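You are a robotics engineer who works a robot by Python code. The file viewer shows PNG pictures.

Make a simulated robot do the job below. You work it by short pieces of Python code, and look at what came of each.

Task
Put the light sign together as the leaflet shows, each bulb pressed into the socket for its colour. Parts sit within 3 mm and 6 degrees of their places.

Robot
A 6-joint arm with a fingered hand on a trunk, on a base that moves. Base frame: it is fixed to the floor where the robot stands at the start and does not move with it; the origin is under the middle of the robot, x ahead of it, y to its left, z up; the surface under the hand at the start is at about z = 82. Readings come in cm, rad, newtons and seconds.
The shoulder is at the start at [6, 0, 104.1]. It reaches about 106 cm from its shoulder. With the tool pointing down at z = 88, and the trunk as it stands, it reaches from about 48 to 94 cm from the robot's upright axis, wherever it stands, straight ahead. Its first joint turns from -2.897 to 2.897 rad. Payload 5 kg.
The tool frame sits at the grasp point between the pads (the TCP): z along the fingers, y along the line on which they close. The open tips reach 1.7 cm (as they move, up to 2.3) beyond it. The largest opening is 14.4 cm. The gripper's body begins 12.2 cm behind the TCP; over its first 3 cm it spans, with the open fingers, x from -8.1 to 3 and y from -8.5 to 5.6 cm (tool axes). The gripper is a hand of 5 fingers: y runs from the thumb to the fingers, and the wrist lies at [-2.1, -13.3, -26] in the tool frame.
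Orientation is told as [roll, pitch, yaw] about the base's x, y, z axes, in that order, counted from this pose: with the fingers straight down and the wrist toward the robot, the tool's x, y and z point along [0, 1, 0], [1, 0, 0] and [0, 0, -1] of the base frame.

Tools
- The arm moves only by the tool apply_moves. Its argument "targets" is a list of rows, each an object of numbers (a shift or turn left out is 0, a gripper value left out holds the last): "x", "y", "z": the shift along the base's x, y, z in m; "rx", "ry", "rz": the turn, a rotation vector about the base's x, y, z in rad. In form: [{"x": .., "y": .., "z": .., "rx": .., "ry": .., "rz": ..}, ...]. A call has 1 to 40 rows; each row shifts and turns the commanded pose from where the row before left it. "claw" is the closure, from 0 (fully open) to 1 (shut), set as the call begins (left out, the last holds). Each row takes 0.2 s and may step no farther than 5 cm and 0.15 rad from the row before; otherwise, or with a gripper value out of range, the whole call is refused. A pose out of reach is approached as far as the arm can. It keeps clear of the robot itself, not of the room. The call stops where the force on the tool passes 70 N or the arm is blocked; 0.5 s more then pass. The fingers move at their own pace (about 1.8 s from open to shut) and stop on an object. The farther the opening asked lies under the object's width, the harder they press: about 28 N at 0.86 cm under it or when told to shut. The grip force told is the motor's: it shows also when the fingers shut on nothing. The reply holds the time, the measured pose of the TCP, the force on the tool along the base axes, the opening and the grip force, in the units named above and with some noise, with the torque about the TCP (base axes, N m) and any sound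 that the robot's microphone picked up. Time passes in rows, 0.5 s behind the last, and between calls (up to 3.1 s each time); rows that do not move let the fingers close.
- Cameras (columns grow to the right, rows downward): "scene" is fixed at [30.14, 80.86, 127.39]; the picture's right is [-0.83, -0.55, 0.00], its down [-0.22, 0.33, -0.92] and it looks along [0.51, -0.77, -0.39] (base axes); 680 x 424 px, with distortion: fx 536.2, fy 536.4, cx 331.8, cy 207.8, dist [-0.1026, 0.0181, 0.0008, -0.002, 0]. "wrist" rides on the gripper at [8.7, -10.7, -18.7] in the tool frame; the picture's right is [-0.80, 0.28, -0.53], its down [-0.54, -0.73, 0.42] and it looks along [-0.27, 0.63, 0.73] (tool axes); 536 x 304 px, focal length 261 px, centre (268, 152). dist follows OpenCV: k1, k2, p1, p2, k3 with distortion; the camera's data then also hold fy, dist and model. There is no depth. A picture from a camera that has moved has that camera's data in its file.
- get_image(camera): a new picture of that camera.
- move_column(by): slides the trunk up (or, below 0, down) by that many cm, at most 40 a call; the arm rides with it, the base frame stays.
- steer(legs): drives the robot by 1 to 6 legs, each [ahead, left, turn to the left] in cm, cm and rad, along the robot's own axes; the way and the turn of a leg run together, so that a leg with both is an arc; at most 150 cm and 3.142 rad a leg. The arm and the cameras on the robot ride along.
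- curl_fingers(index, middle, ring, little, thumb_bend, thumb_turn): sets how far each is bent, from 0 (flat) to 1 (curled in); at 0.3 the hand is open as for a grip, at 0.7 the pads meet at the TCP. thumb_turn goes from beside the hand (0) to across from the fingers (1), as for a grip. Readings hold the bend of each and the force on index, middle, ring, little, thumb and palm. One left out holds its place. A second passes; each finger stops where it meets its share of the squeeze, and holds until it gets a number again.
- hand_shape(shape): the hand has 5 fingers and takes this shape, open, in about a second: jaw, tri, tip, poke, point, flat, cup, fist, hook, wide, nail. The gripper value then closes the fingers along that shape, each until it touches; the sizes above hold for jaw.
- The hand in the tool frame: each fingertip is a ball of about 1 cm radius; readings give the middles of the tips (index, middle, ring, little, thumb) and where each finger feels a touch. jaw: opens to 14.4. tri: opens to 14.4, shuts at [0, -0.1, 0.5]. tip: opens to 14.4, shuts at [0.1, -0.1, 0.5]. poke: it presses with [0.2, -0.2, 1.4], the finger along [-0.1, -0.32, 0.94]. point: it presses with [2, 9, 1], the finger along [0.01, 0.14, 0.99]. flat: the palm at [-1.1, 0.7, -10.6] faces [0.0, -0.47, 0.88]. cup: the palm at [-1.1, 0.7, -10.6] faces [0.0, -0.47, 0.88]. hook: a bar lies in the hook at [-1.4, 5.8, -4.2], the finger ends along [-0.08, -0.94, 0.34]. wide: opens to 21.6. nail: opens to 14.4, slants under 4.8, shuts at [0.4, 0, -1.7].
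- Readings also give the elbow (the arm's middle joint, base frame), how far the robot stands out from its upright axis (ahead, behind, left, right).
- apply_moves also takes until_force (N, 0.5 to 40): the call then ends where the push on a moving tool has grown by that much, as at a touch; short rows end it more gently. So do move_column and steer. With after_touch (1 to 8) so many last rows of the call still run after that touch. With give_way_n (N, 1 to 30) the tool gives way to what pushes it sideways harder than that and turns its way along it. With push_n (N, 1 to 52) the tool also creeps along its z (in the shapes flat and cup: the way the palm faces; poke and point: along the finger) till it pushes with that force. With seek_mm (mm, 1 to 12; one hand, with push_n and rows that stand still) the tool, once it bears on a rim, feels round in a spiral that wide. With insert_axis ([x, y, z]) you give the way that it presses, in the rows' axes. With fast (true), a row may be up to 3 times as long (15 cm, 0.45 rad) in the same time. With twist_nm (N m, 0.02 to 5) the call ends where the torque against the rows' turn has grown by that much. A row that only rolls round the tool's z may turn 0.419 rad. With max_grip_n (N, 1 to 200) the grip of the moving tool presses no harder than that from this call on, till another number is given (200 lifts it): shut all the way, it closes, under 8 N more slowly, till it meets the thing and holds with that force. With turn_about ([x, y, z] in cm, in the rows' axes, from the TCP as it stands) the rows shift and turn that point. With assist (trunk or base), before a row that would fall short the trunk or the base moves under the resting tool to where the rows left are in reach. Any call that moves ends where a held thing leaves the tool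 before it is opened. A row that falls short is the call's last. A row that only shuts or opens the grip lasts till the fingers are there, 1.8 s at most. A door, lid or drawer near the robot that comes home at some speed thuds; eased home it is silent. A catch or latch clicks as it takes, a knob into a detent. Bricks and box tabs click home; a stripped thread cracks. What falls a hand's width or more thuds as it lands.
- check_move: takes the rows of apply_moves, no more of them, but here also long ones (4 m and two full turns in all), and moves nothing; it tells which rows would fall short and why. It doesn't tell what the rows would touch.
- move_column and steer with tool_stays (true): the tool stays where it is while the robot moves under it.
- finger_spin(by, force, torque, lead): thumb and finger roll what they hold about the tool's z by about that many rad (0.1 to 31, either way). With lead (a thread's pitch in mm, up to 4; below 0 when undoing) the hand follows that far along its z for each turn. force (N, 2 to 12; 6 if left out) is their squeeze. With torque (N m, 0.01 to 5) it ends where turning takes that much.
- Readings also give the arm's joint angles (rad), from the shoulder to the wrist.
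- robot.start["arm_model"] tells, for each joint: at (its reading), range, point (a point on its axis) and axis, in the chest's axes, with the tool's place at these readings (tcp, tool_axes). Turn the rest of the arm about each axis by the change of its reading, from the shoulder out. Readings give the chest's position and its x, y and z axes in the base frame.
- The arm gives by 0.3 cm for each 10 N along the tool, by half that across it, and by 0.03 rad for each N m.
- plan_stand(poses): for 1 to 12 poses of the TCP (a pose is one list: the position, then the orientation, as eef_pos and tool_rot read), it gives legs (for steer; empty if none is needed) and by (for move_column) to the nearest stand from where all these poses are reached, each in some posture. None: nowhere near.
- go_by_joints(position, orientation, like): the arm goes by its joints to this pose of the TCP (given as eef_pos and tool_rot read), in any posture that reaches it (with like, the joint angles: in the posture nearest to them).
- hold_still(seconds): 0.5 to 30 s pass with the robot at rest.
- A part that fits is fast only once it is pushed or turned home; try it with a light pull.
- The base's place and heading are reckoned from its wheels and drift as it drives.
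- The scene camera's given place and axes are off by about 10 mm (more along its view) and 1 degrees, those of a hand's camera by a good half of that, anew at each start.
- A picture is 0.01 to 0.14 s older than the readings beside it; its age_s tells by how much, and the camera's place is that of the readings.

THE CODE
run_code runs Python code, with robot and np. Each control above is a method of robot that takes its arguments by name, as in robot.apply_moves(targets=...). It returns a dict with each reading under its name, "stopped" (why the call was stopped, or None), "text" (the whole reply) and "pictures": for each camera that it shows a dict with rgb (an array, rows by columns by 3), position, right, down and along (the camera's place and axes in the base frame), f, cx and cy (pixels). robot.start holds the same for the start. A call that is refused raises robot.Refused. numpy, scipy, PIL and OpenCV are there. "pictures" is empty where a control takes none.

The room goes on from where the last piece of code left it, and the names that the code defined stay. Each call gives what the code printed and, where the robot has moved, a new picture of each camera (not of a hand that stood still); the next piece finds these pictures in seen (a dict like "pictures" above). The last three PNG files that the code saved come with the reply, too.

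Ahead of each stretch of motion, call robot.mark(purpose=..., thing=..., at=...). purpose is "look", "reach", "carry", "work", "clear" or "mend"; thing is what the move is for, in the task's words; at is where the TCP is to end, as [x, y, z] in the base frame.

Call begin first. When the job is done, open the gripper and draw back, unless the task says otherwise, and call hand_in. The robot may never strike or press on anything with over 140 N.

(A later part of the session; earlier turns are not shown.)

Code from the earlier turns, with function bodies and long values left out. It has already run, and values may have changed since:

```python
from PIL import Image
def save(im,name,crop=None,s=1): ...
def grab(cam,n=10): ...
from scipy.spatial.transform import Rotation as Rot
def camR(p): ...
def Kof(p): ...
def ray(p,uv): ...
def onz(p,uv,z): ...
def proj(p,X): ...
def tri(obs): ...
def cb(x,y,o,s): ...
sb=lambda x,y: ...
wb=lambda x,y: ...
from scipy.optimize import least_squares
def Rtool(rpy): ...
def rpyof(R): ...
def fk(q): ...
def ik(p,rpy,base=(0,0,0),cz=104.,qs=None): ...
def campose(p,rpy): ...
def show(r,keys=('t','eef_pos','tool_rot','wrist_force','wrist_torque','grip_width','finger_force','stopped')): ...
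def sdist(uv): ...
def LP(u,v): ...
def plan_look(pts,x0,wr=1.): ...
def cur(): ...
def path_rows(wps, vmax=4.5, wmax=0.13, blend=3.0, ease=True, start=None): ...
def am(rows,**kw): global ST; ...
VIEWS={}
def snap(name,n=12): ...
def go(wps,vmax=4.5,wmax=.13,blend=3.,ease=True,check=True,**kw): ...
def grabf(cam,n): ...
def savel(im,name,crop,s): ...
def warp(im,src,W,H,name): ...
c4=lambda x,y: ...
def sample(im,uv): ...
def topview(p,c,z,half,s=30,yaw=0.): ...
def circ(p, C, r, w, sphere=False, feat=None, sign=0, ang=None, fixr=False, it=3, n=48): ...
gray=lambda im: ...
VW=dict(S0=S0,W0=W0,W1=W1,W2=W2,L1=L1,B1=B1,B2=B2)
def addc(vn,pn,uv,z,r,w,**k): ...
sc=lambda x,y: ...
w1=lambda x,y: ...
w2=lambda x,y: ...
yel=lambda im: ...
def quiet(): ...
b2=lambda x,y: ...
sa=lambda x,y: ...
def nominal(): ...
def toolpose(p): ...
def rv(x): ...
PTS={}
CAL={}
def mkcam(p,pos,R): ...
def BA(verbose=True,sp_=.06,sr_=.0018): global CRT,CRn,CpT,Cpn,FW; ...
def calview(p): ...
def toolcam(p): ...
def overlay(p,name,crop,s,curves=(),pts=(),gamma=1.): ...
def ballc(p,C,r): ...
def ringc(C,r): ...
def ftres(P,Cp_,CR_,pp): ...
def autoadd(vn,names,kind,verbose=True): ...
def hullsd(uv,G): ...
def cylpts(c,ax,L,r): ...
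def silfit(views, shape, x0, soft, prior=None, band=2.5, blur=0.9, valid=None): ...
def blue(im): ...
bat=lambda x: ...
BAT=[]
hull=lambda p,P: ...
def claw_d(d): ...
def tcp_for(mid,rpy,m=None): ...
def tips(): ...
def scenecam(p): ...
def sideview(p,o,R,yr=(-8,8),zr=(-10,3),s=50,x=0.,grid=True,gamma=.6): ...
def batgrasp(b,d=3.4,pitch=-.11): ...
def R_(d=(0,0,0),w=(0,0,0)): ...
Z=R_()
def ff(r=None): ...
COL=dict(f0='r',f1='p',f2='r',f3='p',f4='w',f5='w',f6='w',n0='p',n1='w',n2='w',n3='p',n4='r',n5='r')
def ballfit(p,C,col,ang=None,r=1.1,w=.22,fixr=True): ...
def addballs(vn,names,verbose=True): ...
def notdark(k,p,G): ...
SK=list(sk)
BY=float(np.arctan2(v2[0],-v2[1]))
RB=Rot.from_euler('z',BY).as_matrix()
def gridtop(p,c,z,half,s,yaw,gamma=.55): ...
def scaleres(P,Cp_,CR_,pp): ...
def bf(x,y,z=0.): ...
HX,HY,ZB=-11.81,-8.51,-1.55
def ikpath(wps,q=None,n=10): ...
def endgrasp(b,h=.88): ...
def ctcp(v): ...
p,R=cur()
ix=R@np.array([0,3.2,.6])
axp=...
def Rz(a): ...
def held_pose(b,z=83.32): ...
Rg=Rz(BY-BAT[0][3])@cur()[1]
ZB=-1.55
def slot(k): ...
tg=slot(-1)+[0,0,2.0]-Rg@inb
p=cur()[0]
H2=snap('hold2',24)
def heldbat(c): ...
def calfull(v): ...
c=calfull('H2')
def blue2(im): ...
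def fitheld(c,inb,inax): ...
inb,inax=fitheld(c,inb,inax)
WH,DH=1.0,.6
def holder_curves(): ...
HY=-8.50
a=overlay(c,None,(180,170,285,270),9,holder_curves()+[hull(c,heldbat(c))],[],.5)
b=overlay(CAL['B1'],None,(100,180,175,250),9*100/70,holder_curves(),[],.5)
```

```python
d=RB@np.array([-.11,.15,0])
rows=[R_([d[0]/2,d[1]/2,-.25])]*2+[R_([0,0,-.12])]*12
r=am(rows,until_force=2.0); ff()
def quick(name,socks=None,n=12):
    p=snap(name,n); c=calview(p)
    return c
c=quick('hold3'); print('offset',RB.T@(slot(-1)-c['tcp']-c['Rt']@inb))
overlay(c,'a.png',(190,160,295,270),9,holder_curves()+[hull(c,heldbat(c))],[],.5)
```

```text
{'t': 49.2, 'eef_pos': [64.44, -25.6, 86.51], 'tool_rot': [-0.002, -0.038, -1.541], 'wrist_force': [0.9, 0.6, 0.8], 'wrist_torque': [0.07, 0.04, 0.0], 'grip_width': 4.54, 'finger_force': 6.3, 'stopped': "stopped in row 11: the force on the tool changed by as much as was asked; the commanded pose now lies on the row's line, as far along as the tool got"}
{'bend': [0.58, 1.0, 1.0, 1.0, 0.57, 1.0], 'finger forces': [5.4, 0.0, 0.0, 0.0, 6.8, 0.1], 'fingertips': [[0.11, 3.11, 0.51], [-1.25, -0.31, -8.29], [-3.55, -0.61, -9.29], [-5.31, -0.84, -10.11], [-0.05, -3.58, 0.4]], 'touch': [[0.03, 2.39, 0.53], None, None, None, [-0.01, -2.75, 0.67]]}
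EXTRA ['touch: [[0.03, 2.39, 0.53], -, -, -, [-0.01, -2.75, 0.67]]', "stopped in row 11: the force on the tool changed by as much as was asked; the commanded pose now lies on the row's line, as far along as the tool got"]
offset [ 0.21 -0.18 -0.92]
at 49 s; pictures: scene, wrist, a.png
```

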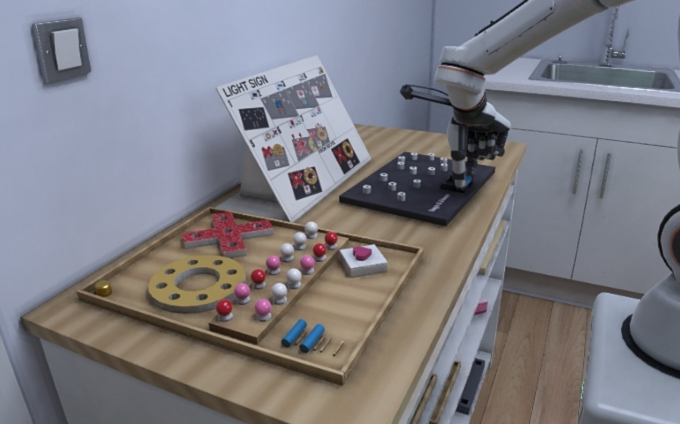

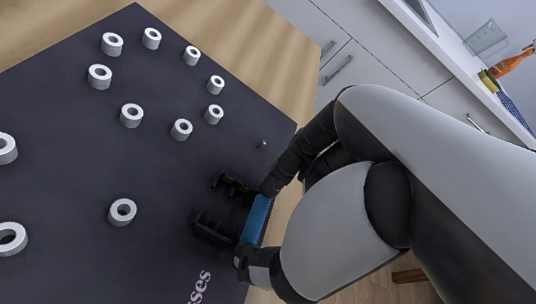

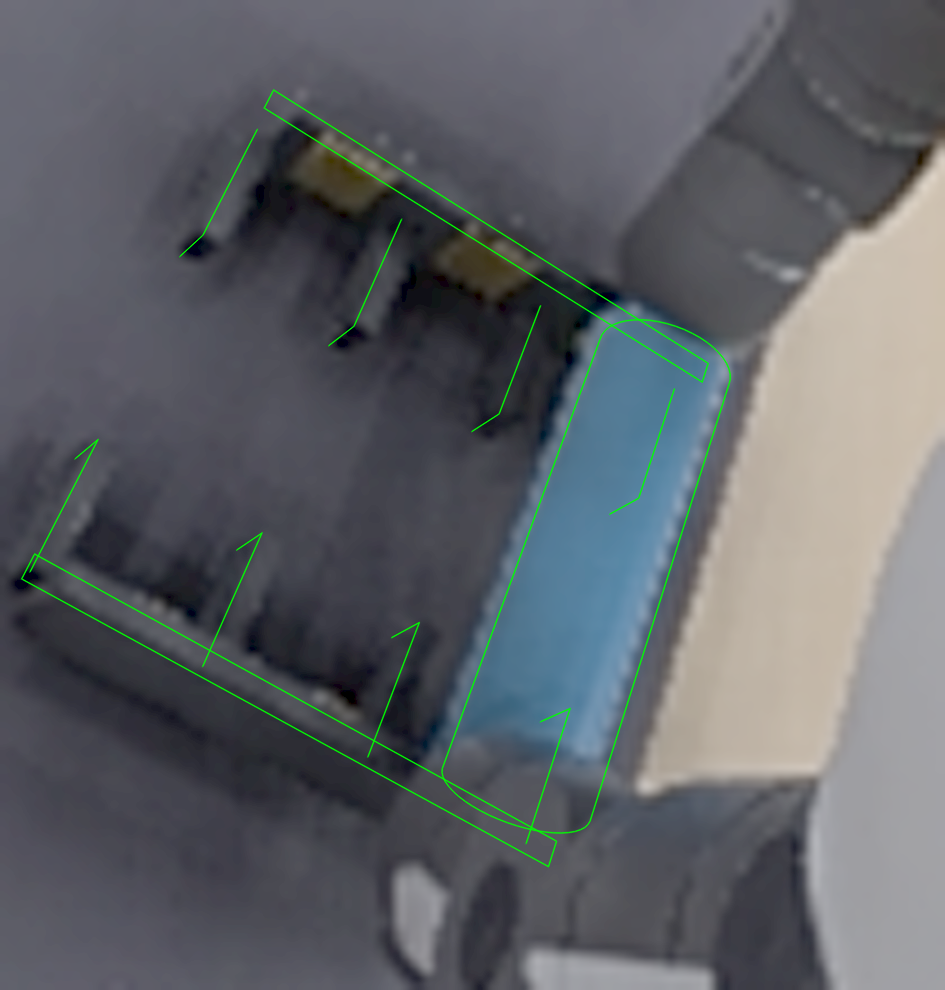

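```python
def localize(p,socks=(),balls=(),holes=(),verbose=True):
    c=calview(p); X=[];U=[]
    for n in socks:
        uv=proj(c,PTS[n])
        if not(10<uv[0]<526 and 10<uv[1]<294): continue
        C,r,e=circ(c,PTS[n],.4,.22,feat=gray,sign=1)
        if abs(r-.4)<.06 and e<.03: X.append(PTS[n]);U.append(proj(c,C))
    for n in balls:
        uv=proj(c,PTS[n])
        if not(15<uv[0]<520 and 15<uv[1]<290) or sdist(uv)[0]<8: continue
        C,r,e=ballfit(c,PTS[n],COL[n],r=1.14,fixr=False)
        if abs(r-1.14)<.08 and e<.035: X.append(PTS[n]);U.append(proj(c,C))
    X=np.array(X);U=np.array(U)
    def mk(x):
        t=c['tcp']+x[:3];R=rv(x[3:])@c['Rt'];q=mkcam(c,t+R@CpT,R@CRT);q['tcp'],q['Rt']=t,R;return q
    if len(X)==0: print('no features'); return c
    s=least_squares(lambda x:np.r_[x[:3]/.06,x[3:]/.0018,((np.atleast_2d(proj(mk(x),X))-U)/.2).ravel()],np.zeros(6),x_scale=[.06]*3+[.002]*3,loss='soft_l1',f_scale=2)
    q=mk(s.x)
    if verbose: print('loc n=%d'%len(X),'d',s.x[:3],s.x[3:]*1000,'rms %.2f'%np.sqrt(np.mean((proj(q,X)-U)**2)),'tcp',q['tcp'])
    return q
c=localize(VIEWS['hold3'],SK); inb=np.array([-.1,-.16,1.07])
print('offset',RB.T@(slot(-1)-c['tcp']-c['Rt']@inb))
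overlay(c,'a.png',(190,160,295,270),9,holder_curves()+[hull(c,heldbat(c))],[],.5)
```

```text
loc n=9 d [ 0.07 -0.06  0.02] [-0.06 -0.41 -0.82] rms 0.06 tcp [ 64.42 -25.67  86.61]
offset [ 0.14 -0.07 -0.94]
at 49 s; pictures: a.png
```

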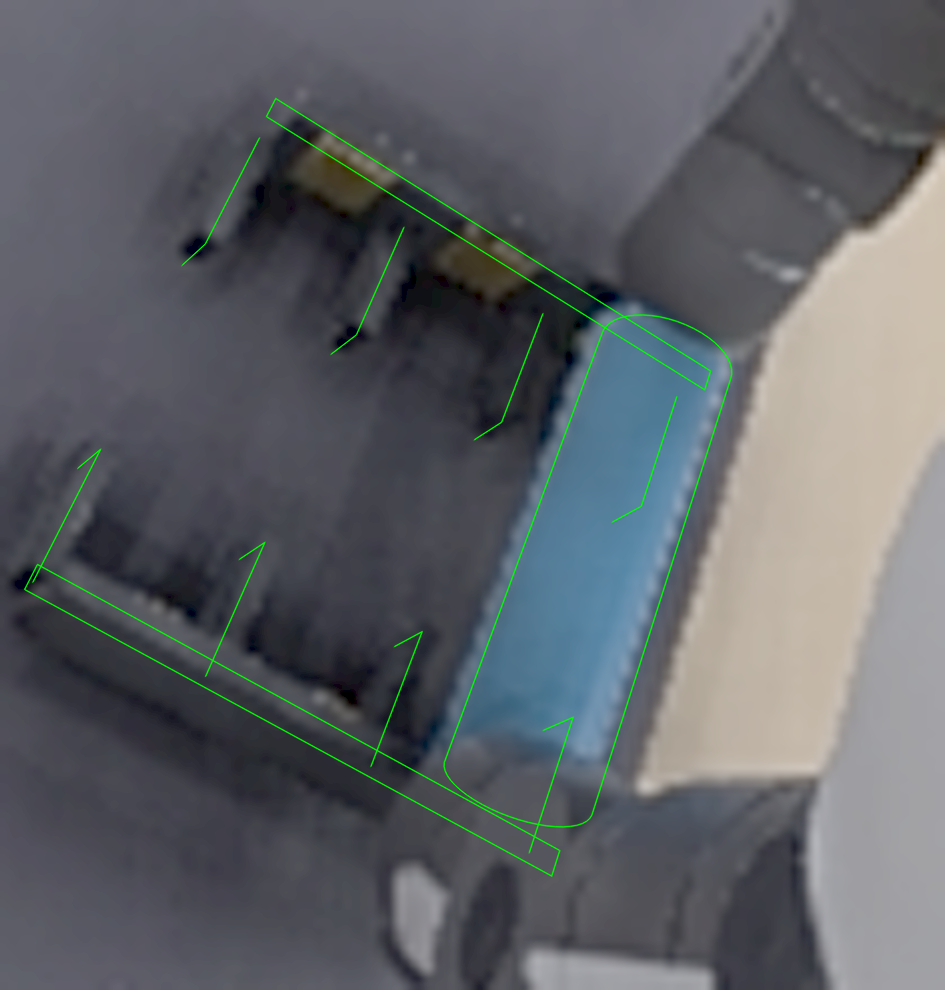

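```python
d=RB@np.array([.10,-.08,0])
r=am([R_([d[0],d[1],0.02]),Z]+[R_([0,0,-.08])]*7,until_force=2.5); ff()
c=localize(snap('hold4'),SK); print('offset',RB.T@(slot(-1)-c['tcp']-c['Rt']@inb))
overlay(c,'a.png',(190,160,295,270),9,holder_curves()+[hull(c,heldbat(c))],[],.5)
```

```text
{'t': 50.8, 'eef_pos': [64.46, -25.64, 86.52], 'tool_rot': [0.0, -0.037, -1.541], 'wrist_force': [-0.5, 0.7, 1.0], 'wrist_torque': [0.02, 0.01, 0.01], 'grip_width': 4.54, 'finger_force': 6.3, 'stopped': "stopped in row 6: the force on the tool changed by as much as was asked; the commanded pose now lies on the row's line, as far along as the tool got"}
{'bend': [0.58, 1.0, 1.0, 1.0, 0.57, 1.0], 'finger forces': [5.2, 0.0, 0.0, 0.1, 7.1, 0.0], 'fingertips': [[0.11, 3.11, 0.51], [-1.25, -0.31, -8.29], [-3.55, -0.61, -9.29], [-5.31, -0.84, -10.11], [-0.05, -3.58, 0.4]], 'touch': [[0.01, 2.29, 0.52], None, None, None, [-0.06, -2.68, 0.69]]}
EXTRA ['touch: [[0.01, 2.29, 0.52], -, -, -, [-0.06, -2.68, 0.69]]', "stopped in row 6: the force on the tool changed by as much as was asked; the commanded pose now lies on the row's line, as far along as the tool got"]
loc n=9 d [-0.01 -0.03  0.03] [-0.28 -0.07 -0.73] rms 0.03 tcp [ 64.44 -25.74  86.6 ]
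offset [ 0.12  0.   -0.94]
at 51 s; pictures: scene, wrist, a.png
```

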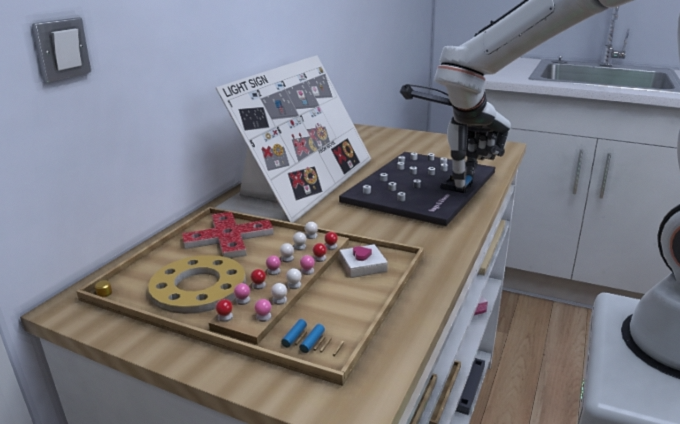

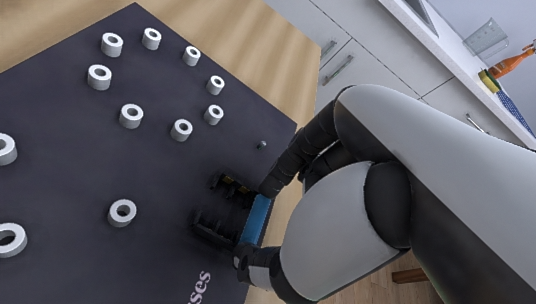

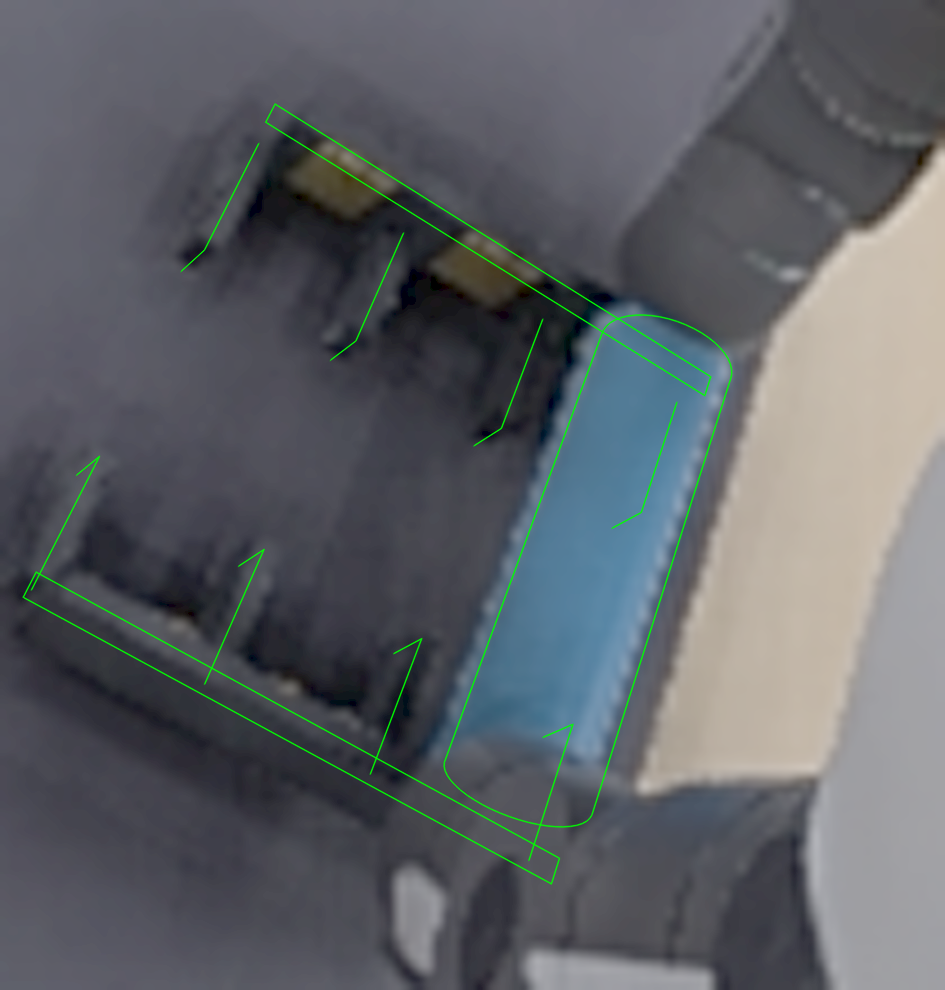

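```python
r=am([R_([.12,0,.04]),Z]); ff()
robot.mark(purpose='clear',thing='first battery',at=(cur()[0]+[0,0,2]).tolist())
r=am([Z,Z,R_([0,0,.6]),R_([0,0,1.4])],claw=claw_d(7.9)); ff()
c=localize(snap('hold5'),SK); S1=grab('scene',8)
sb_=lambda k: cylpts(slot(k),RB[:,1],4.85,.72)
overlay(c,'a.png',(180,160,295,280),9,holder_curves()+[hull(c,sb_(-1))],[],.5)
overlay(scenecam(S1),'b.png',(425,150,495,205),16,[hull(CAL['S0'],sb_(-1))],[],.55)
```

```text
{'t': 51.3, 'eef_pos': [64.62, -25.8, 86.54], 'tool_rot': [0.0, -0.037, -1.541], 'wrist_force': [-1.4, 0.7, 1.8], 'wrist_torque': [0.06, 0.02, -0.01], 'grip_width': 4.54, 'finger_force': 6.2, 'stopped': None}
{'bend': [0.58, 1.0, 1.0, 1.0, 0.57, 1.0], 'finger forces': [5.6, 0.0, 0.0, 0.0, 6.9, 0.1], 'fingertips': [[0.11, 3.11, 0.51], [-1.25, -0.31, -8.29], [-3.55, -0.61, -9.29], [-5.31, -0.84, -10.11], [-0.05, -3.58, 0.4]], 'touch': [[0.06, 2.29, 0.64], None, None, None, [-0.04, -2.74, 0.59]]}
EXTRA ['touch: [[0.06, 2.29, 0.64], -, -, -, [-0.04, -2.74, 0.59]]']
{'t': 53.5, 'eef_pos': [64.53, -25.68, 88.51], 'tool_rot': [-0.001, -0.038, -1.541], 'wrist_force': [-0.1, 0.0, -1.4], 'wrist_torque': [0.02, 0.0, 0.0], 'grip_width': 5.75, 'finger_force': 0.0, 'stopped': None}
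{'bend': [0.53, 0.93, 0.95, 0.96, 0.54, 1.0], 'finger forces': [0.0, 0.1, 0.0, 0.0, 0.0, 0.1], 'fingertips': [[0.0, 4.02, 0.57], [-1.29, -0.53, -6.72], [-3.59, -1.06, -7.85], [-5.18, -1.22, -8.72], [0.01, -4.04, 0.41]]}
loc n=9 d [ 0.07 -0.01  0.03] [-0.52 -0.48 -0.37] rms 0.05 tcp [ 64.48 -25.75  88.57]
at 53 s; pictures: scene, wrist, a.png, b.png
```

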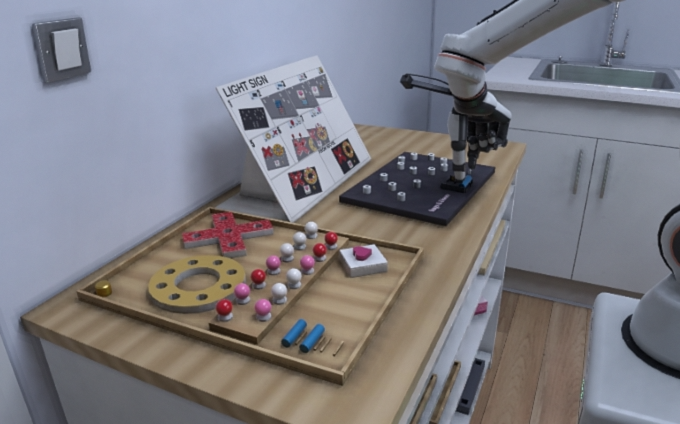

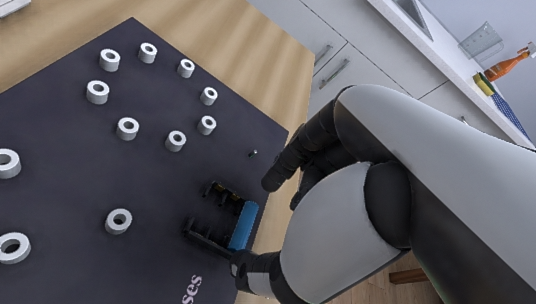

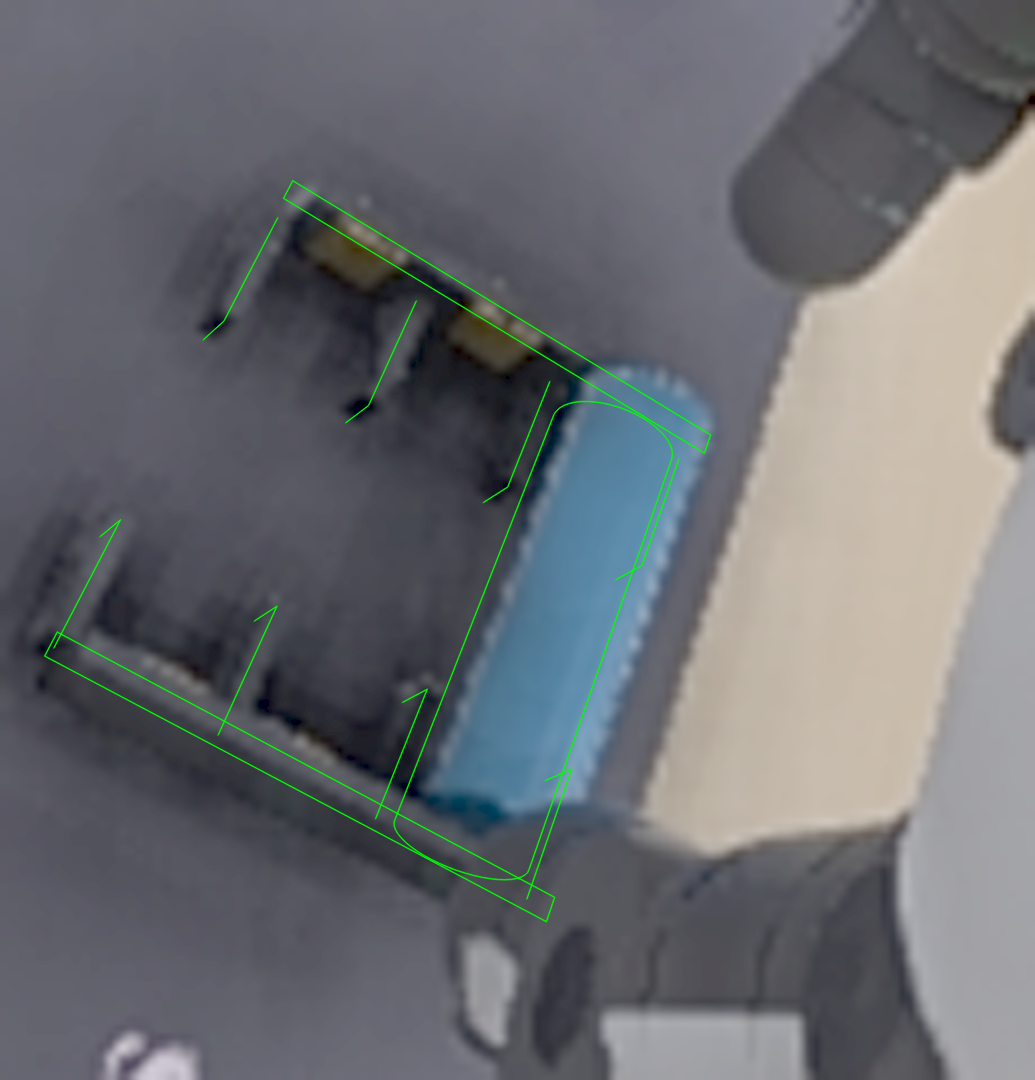

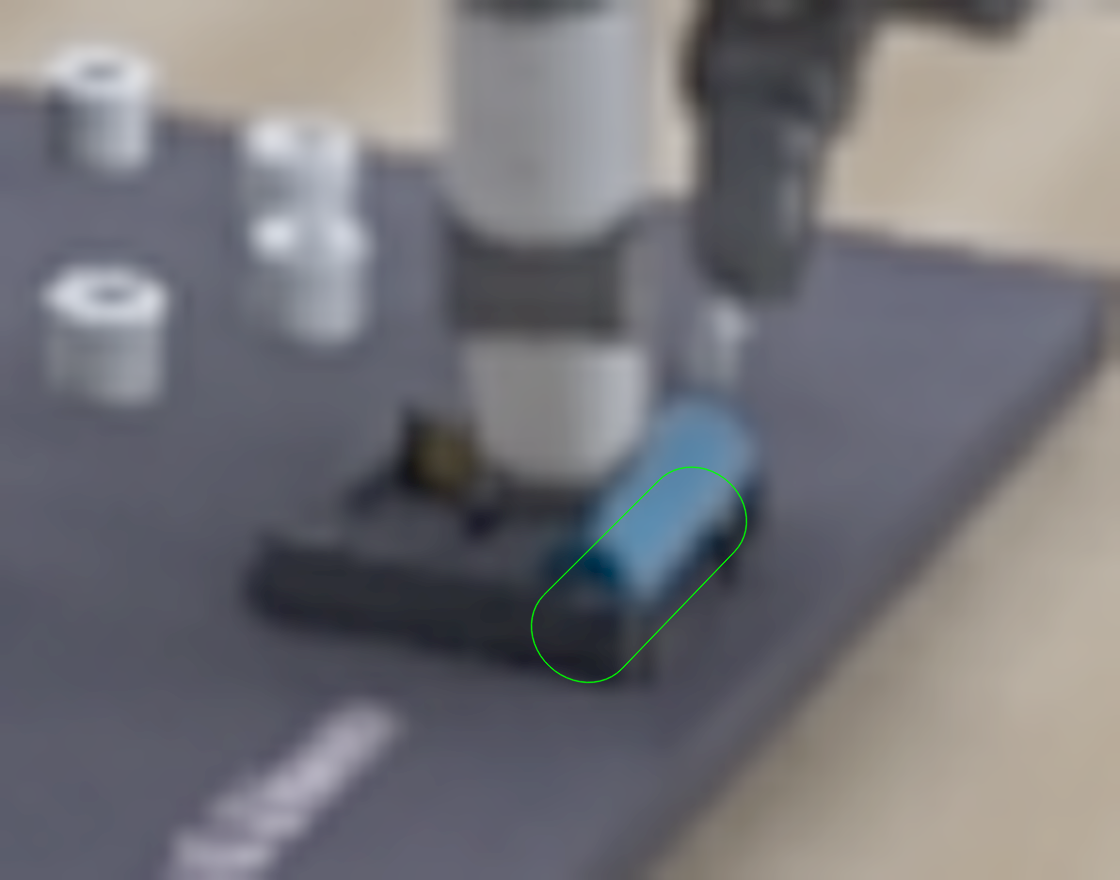

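```python
H5=c
sh=lambda x: cylpts(x[:3],[-np.sin(x[3]),np.cos(x[3]),x[4]],4.85,.76)
def val(k,p,G):
    lim=proj(p,slot(-1)+[0,1.6,.8]); return G[:,1]<lim[1]
x,e=silfit([c,scenecam(S1)],sh,np.r_[slot(-1)+[0,0,.5],BY,0],blue2,valid=val); print(RB.T@(x[:3]-slot(-1)),x[3:],e)
a=overlay(CAL['S0'],None,(425,150,495,205),16,holder_curves()+[ringc(PTS[n],.8) for n in SK]+[np.array([PTS[n] for n in ('bSW','bSE','bNE')])],[],.55)
Image.fromarray(a).save('a.png')
overlay(scenecam(S1),'b.png',(425,150,495,205),16,[hull(CAL['S0'],sh(x))],[],.55)
overlay(c,'c.png',(180,160,295,280),9,[hull(c,sh(x))],[],.5)
```

```text
[-0.01 -0.12  0.76] [ 0.07 -0.15] 0.16706066241284315
at 53 s; pictures: a.png, b.png, c.png
```

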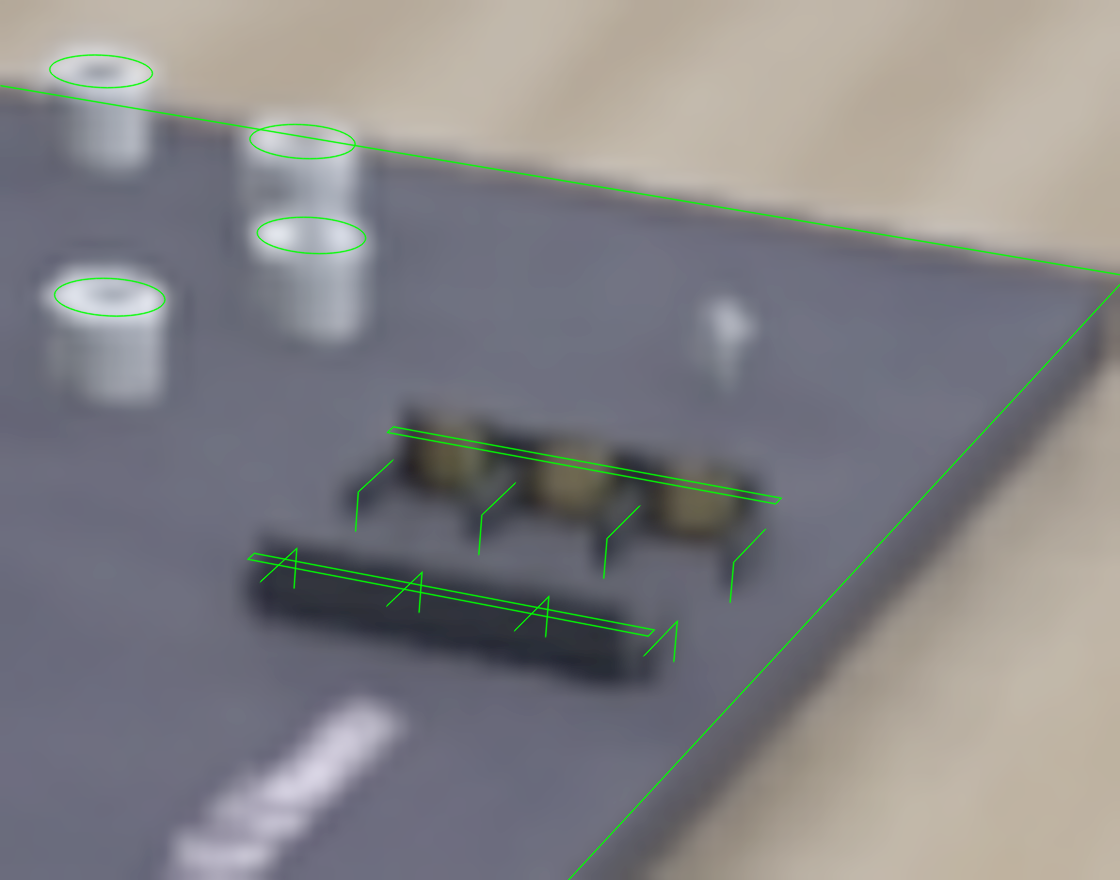

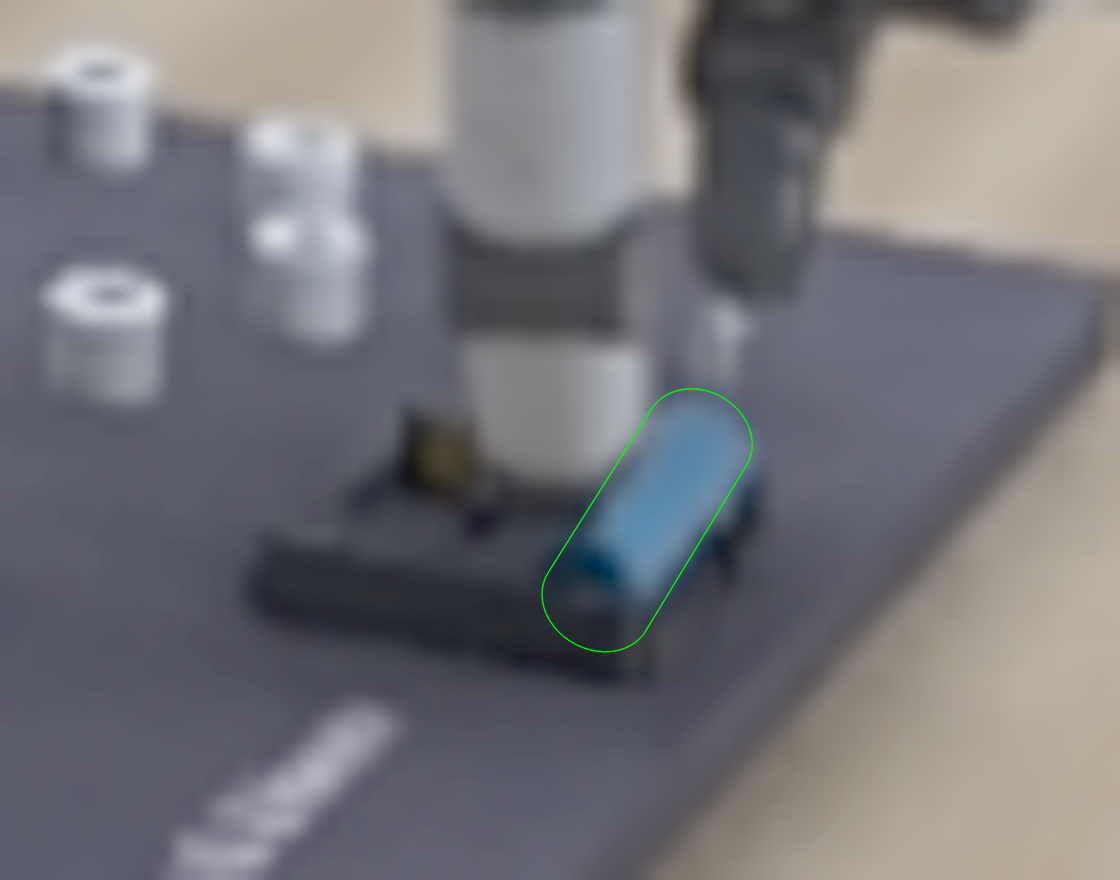

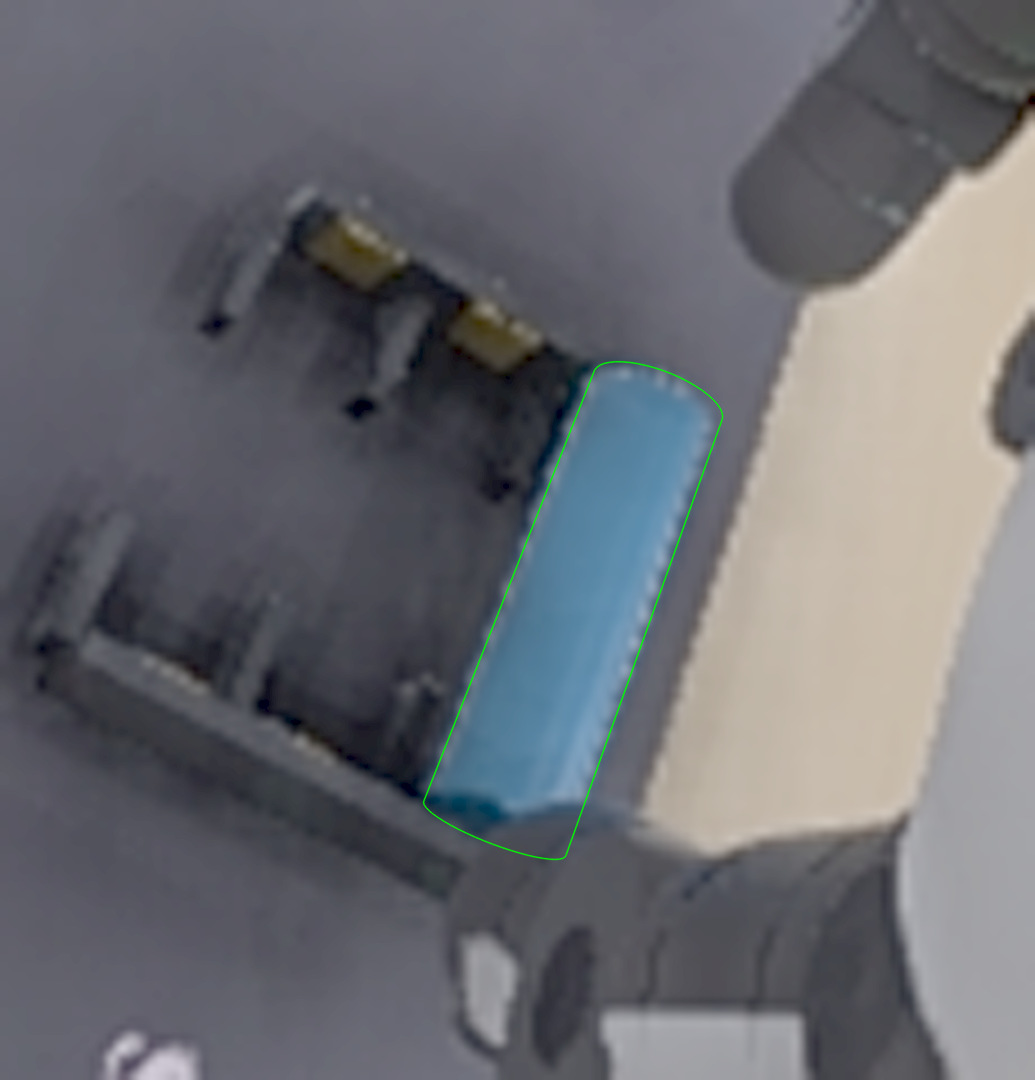

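```python
ZB=-1.42; WH=1.15
ixp=c['tcp']+c['Rt']@np.array([0,4.0,.55]); tgt=slot(-1)+RB@[0,-.9,0]; d=tgt-ixp; print(ixp,tgt)
robot.mark(purpose='work',thing='first battery',at=[c['tcp'][0]+d[0],c['tcp'][1]+d[1],86.8])
rows=[R_([d[0]*.3,d[1]*.3,0]),R_([d[0]*.45,d[1]*.45,-.2]),R_([d[0]*.25,d[1]*.25,-.4])]
r=am(rows+[R_([0,0,-.15])]*10,until_force=2.5); ff(); print(tips())
```

```text
[ 64.6  -29.76  88.17] [ 64.48 -26.52  84.72]
{'t': 56.4, 'eef_pos': [64.49, -22.47, 87.41], 'tool_rot': [-0.001, -0.04, -1.541], 'wrist_force': [-0.5, 0.3, -1.0], 'wrist_torque': [-0.02, -0.01, 0.01], 'grip_width': 5.74, 'finger_force': 0.1, 'stopped': "stopped in row 8: the force on the tool changed by as much as was asked; the commanded pose now lies on the row's line, as far along as the tool got"}
{'bend': [0.53, 0.93, 0.95, 0.96, 0.54, 1.0], 'finger forces': [0.1, 0.0, 0.0, 0.1, 0.0, 0.0], 'fingertips': [[0.02, 3.89, 0.59], [-1.29, -0.53, -6.72], [-3.59, -1.06, -7.85], [-5.18, -1.22, -8.72], [0.01, -4.04, 0.41]]}
EXTRA ["stopped in row 8: the force on the tool changed by as much as was asked; the commanded pose now lies on the row's line, as far along as the tool got"]
(array([ 64.63, -26.38,  86.98]), array([ 64.38, -18.45,  86.84]))
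at 56 s; pictures: scene, wrist
```

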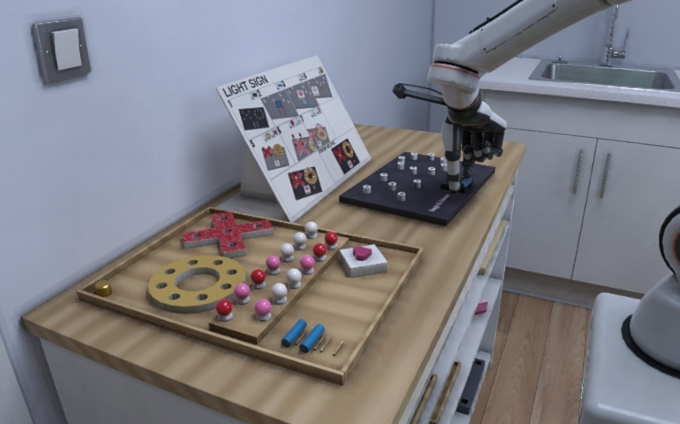

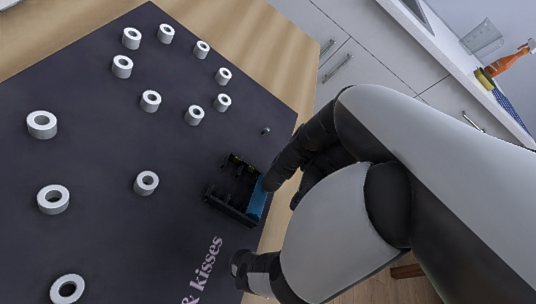

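```python
c=localize(snap('hold6',20),SK); S1=grab('scene',12)
def hview(c,S1,ks=(-1,),crop=None):
    u=proj(c,slot(0)).astype(int); crop=crop or (u[0]-55,u[1]-50,u[0]+55,u[1]+50)
    a=overlay(c,None,crop,8,[hull(c,sb_(k)) for k in ks],[],.5)
    b=overlay(scenecam(S1),None,(435,155,490,205),16,[hull(CAL['S0'],sb_(k)) for k in ks],[],.55)
    Image.fromarray(np.hstack([a,b])).save('a.png')
hview(c,S1)
```

```text
loc n=12 d [ 0.   -0.08  0.04] [ 0.26 -0.02 -0.41] rms 0.05 tcp [ 64.49 -22.59  87.44]
at 59 s; pictures: a.png
```

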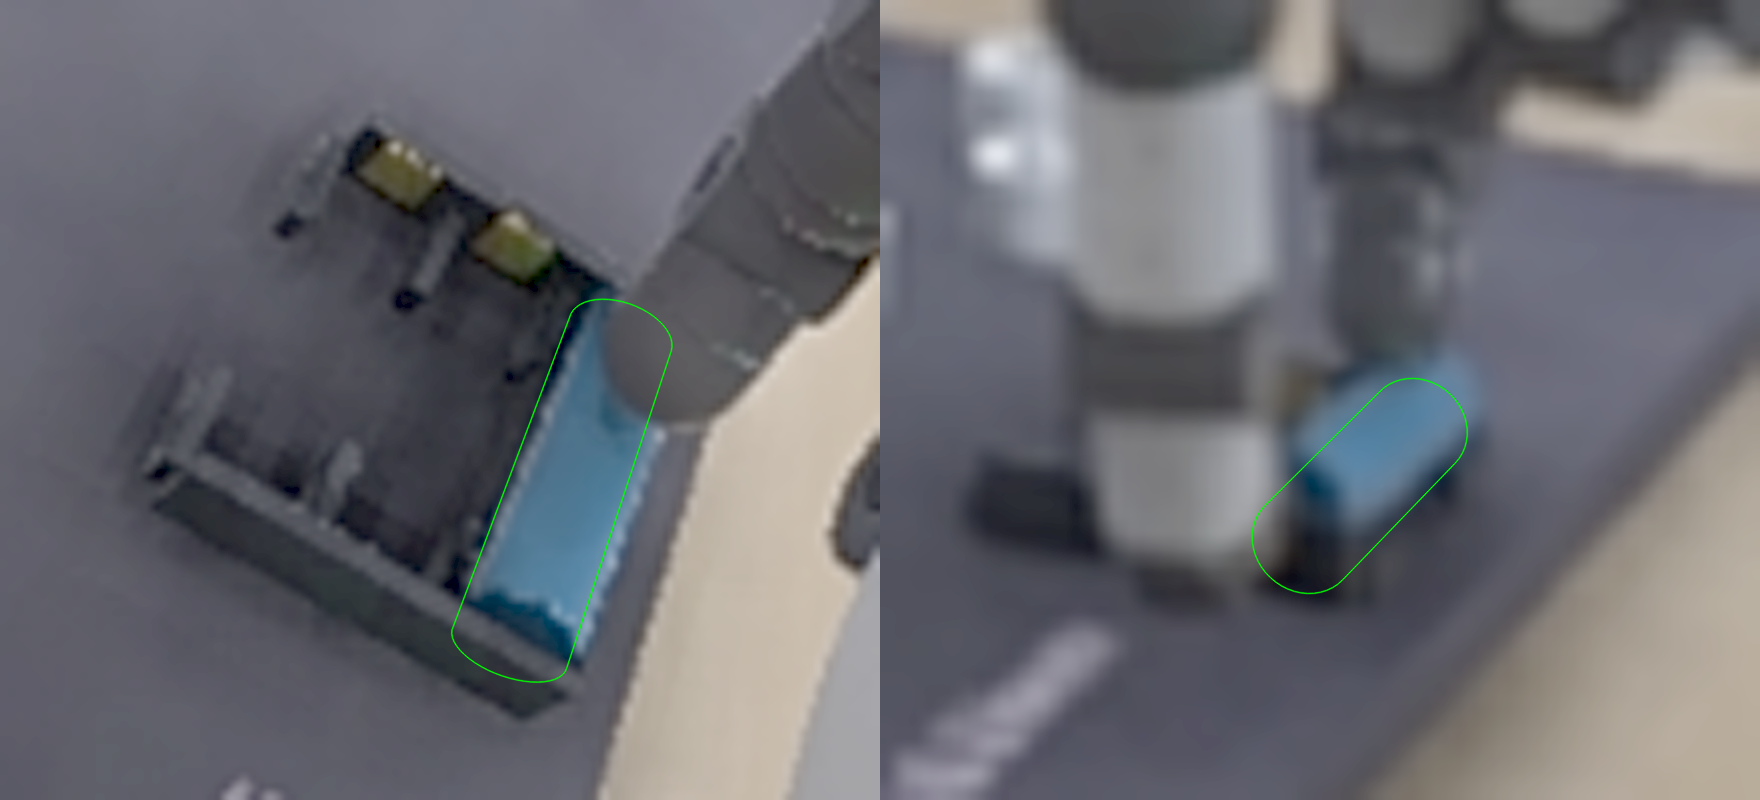

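```python
r=am([R_([-.08,.25,-.1]),R_([0,.25,-.1])]+[R_([0,0,-.12])]*9,until_force=8); ff(); print(tips())
c=localize(snap('hold7',20),SK); S1=grab('scene',12); hview(c,S1)
```

```text
{'t': 61.3, 'eef_pos': [64.57, -22.1, 87.05], 'tool_rot': [-0.004, -0.047, -1.538], 'wrist_force': [1.1, -1.2, 2.4], 'wrist_torque': [-0.11, -0.02, 0.04], 'grip_width': 5.71, 'finger_force': 0.0, 'stopped': "stopped in row 10: the force on the tool changed by as much as was asked; the commanded pose now lies on the row's line, as far along as the tool got"}
{'bend': [0.55, 0.93, 0.95, 0.96, 0.54, 1.0], 'finger forces': [2.2, 0.0, 0.0, 0.0, 0.0, 0.1], 'fingertips': [[0.0, 3.59, 0.53], [-1.29, -0.53, -6.72], [-3.59, -1.06, -7.85], [-5.18, -1.22, -8.72], [0.01, -4.04, 0.41]], 'touch': [[-0.05, 3.8, 1.57], None, None, None, None]}
EXTRA ['touch: [[-0.05, 3.8, 1.57], -, -, -, -]', "stopped in row 10: the force on the tool changed by as much as was asked; the commanded pose now lies on the row's line, as far along as the tool got"]
(array([ 64.69, -25.71,  86.69]), array([ 64.45, -18.09,  86.45]))
loc n=12 d [-0.04 -0.05  0.04] [-0.19 -0.24 -0.24] rms 0.07 tcp [ 64.53 -22.15  87.07]
at 61 s; pictures: scene, wrist, a.png
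```

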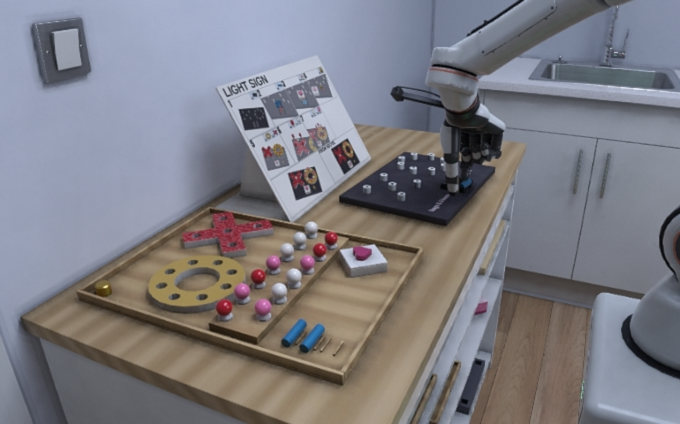

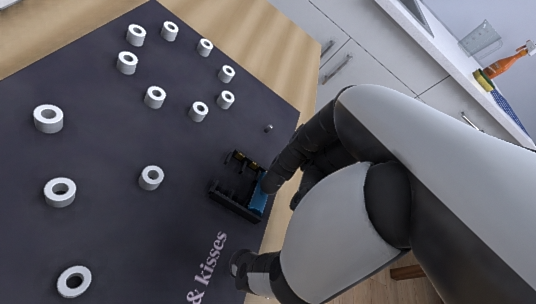

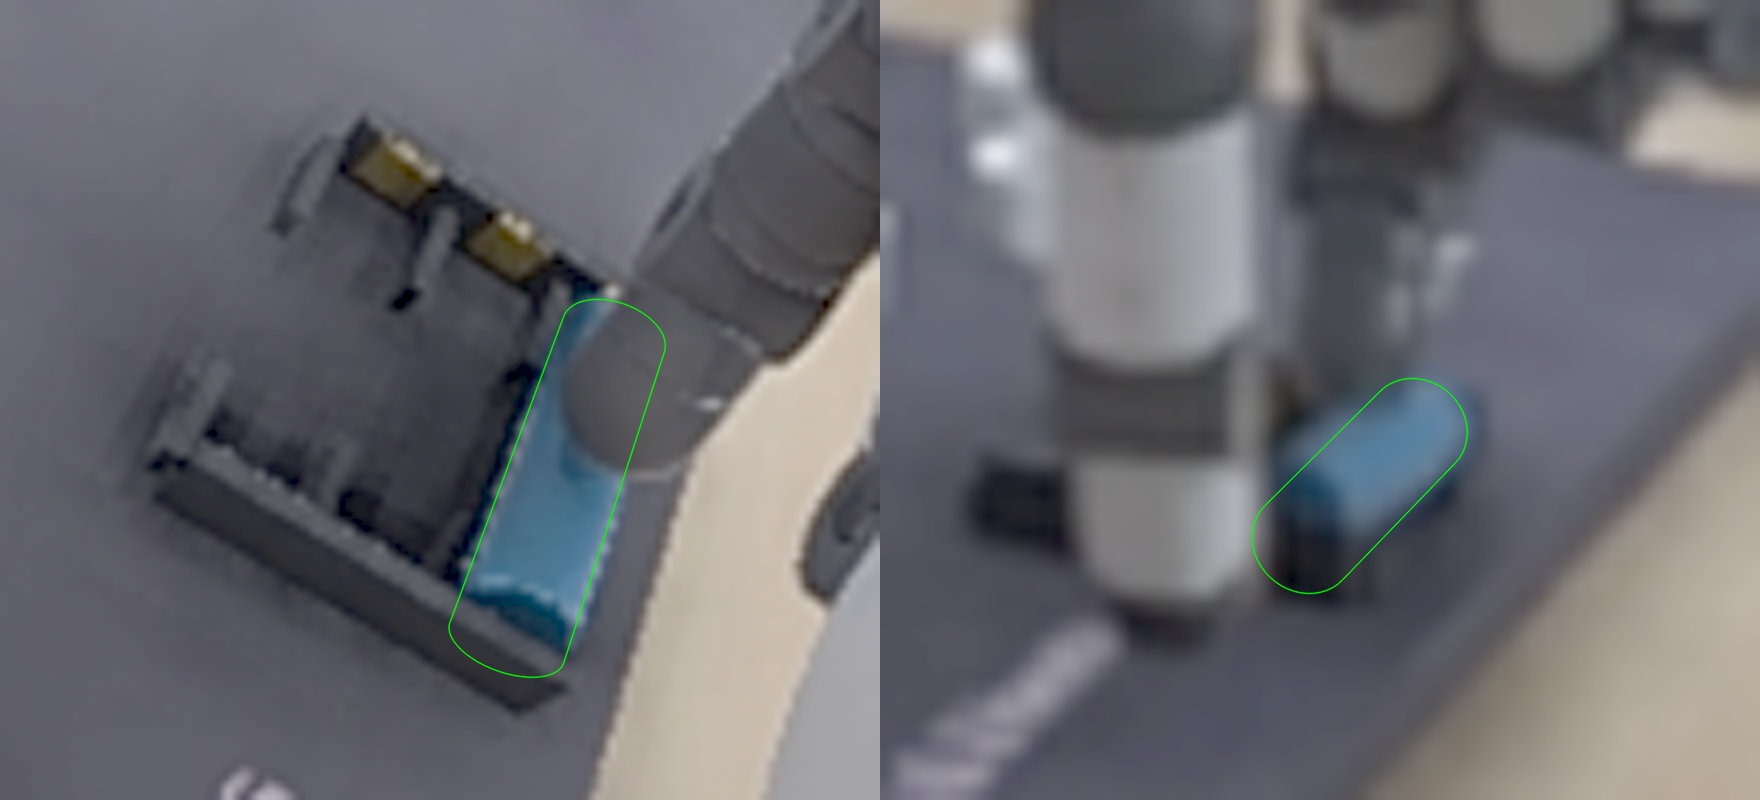

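```python
def endcirc(c0,ax,L=4.85,r=.72):
    P=cylpts(c0,ax,L,r); return [np.r_[P[:48],P[:1]],np.r_[P[48:],P[48:49]]]
u=proj(c,slot(-1)).astype(int)
ims=[overlay(c,None,(u[0]-22,u[1]-32,u[0]+22,u[1]+32),12,endcirc(slot(-1)+[0,0,dz],RB[:,1])+holder_curves()[:1],[],.5) for dz in (0,.2,.4)]
Image.fromarray(np.hstack(ims)).save('a.png')
ims=[overlay(scenecam(S1),None,(448,168,480,198),16,endcirc(slot(-1)+[0,0,dz],RB[:,1]),[],.55) for dz in (0,.2,.4)]
Image.fromarray(np.hstack(ims)).save('b.png')
```

```text
at 61 s; pictures: a.png, b.png
```

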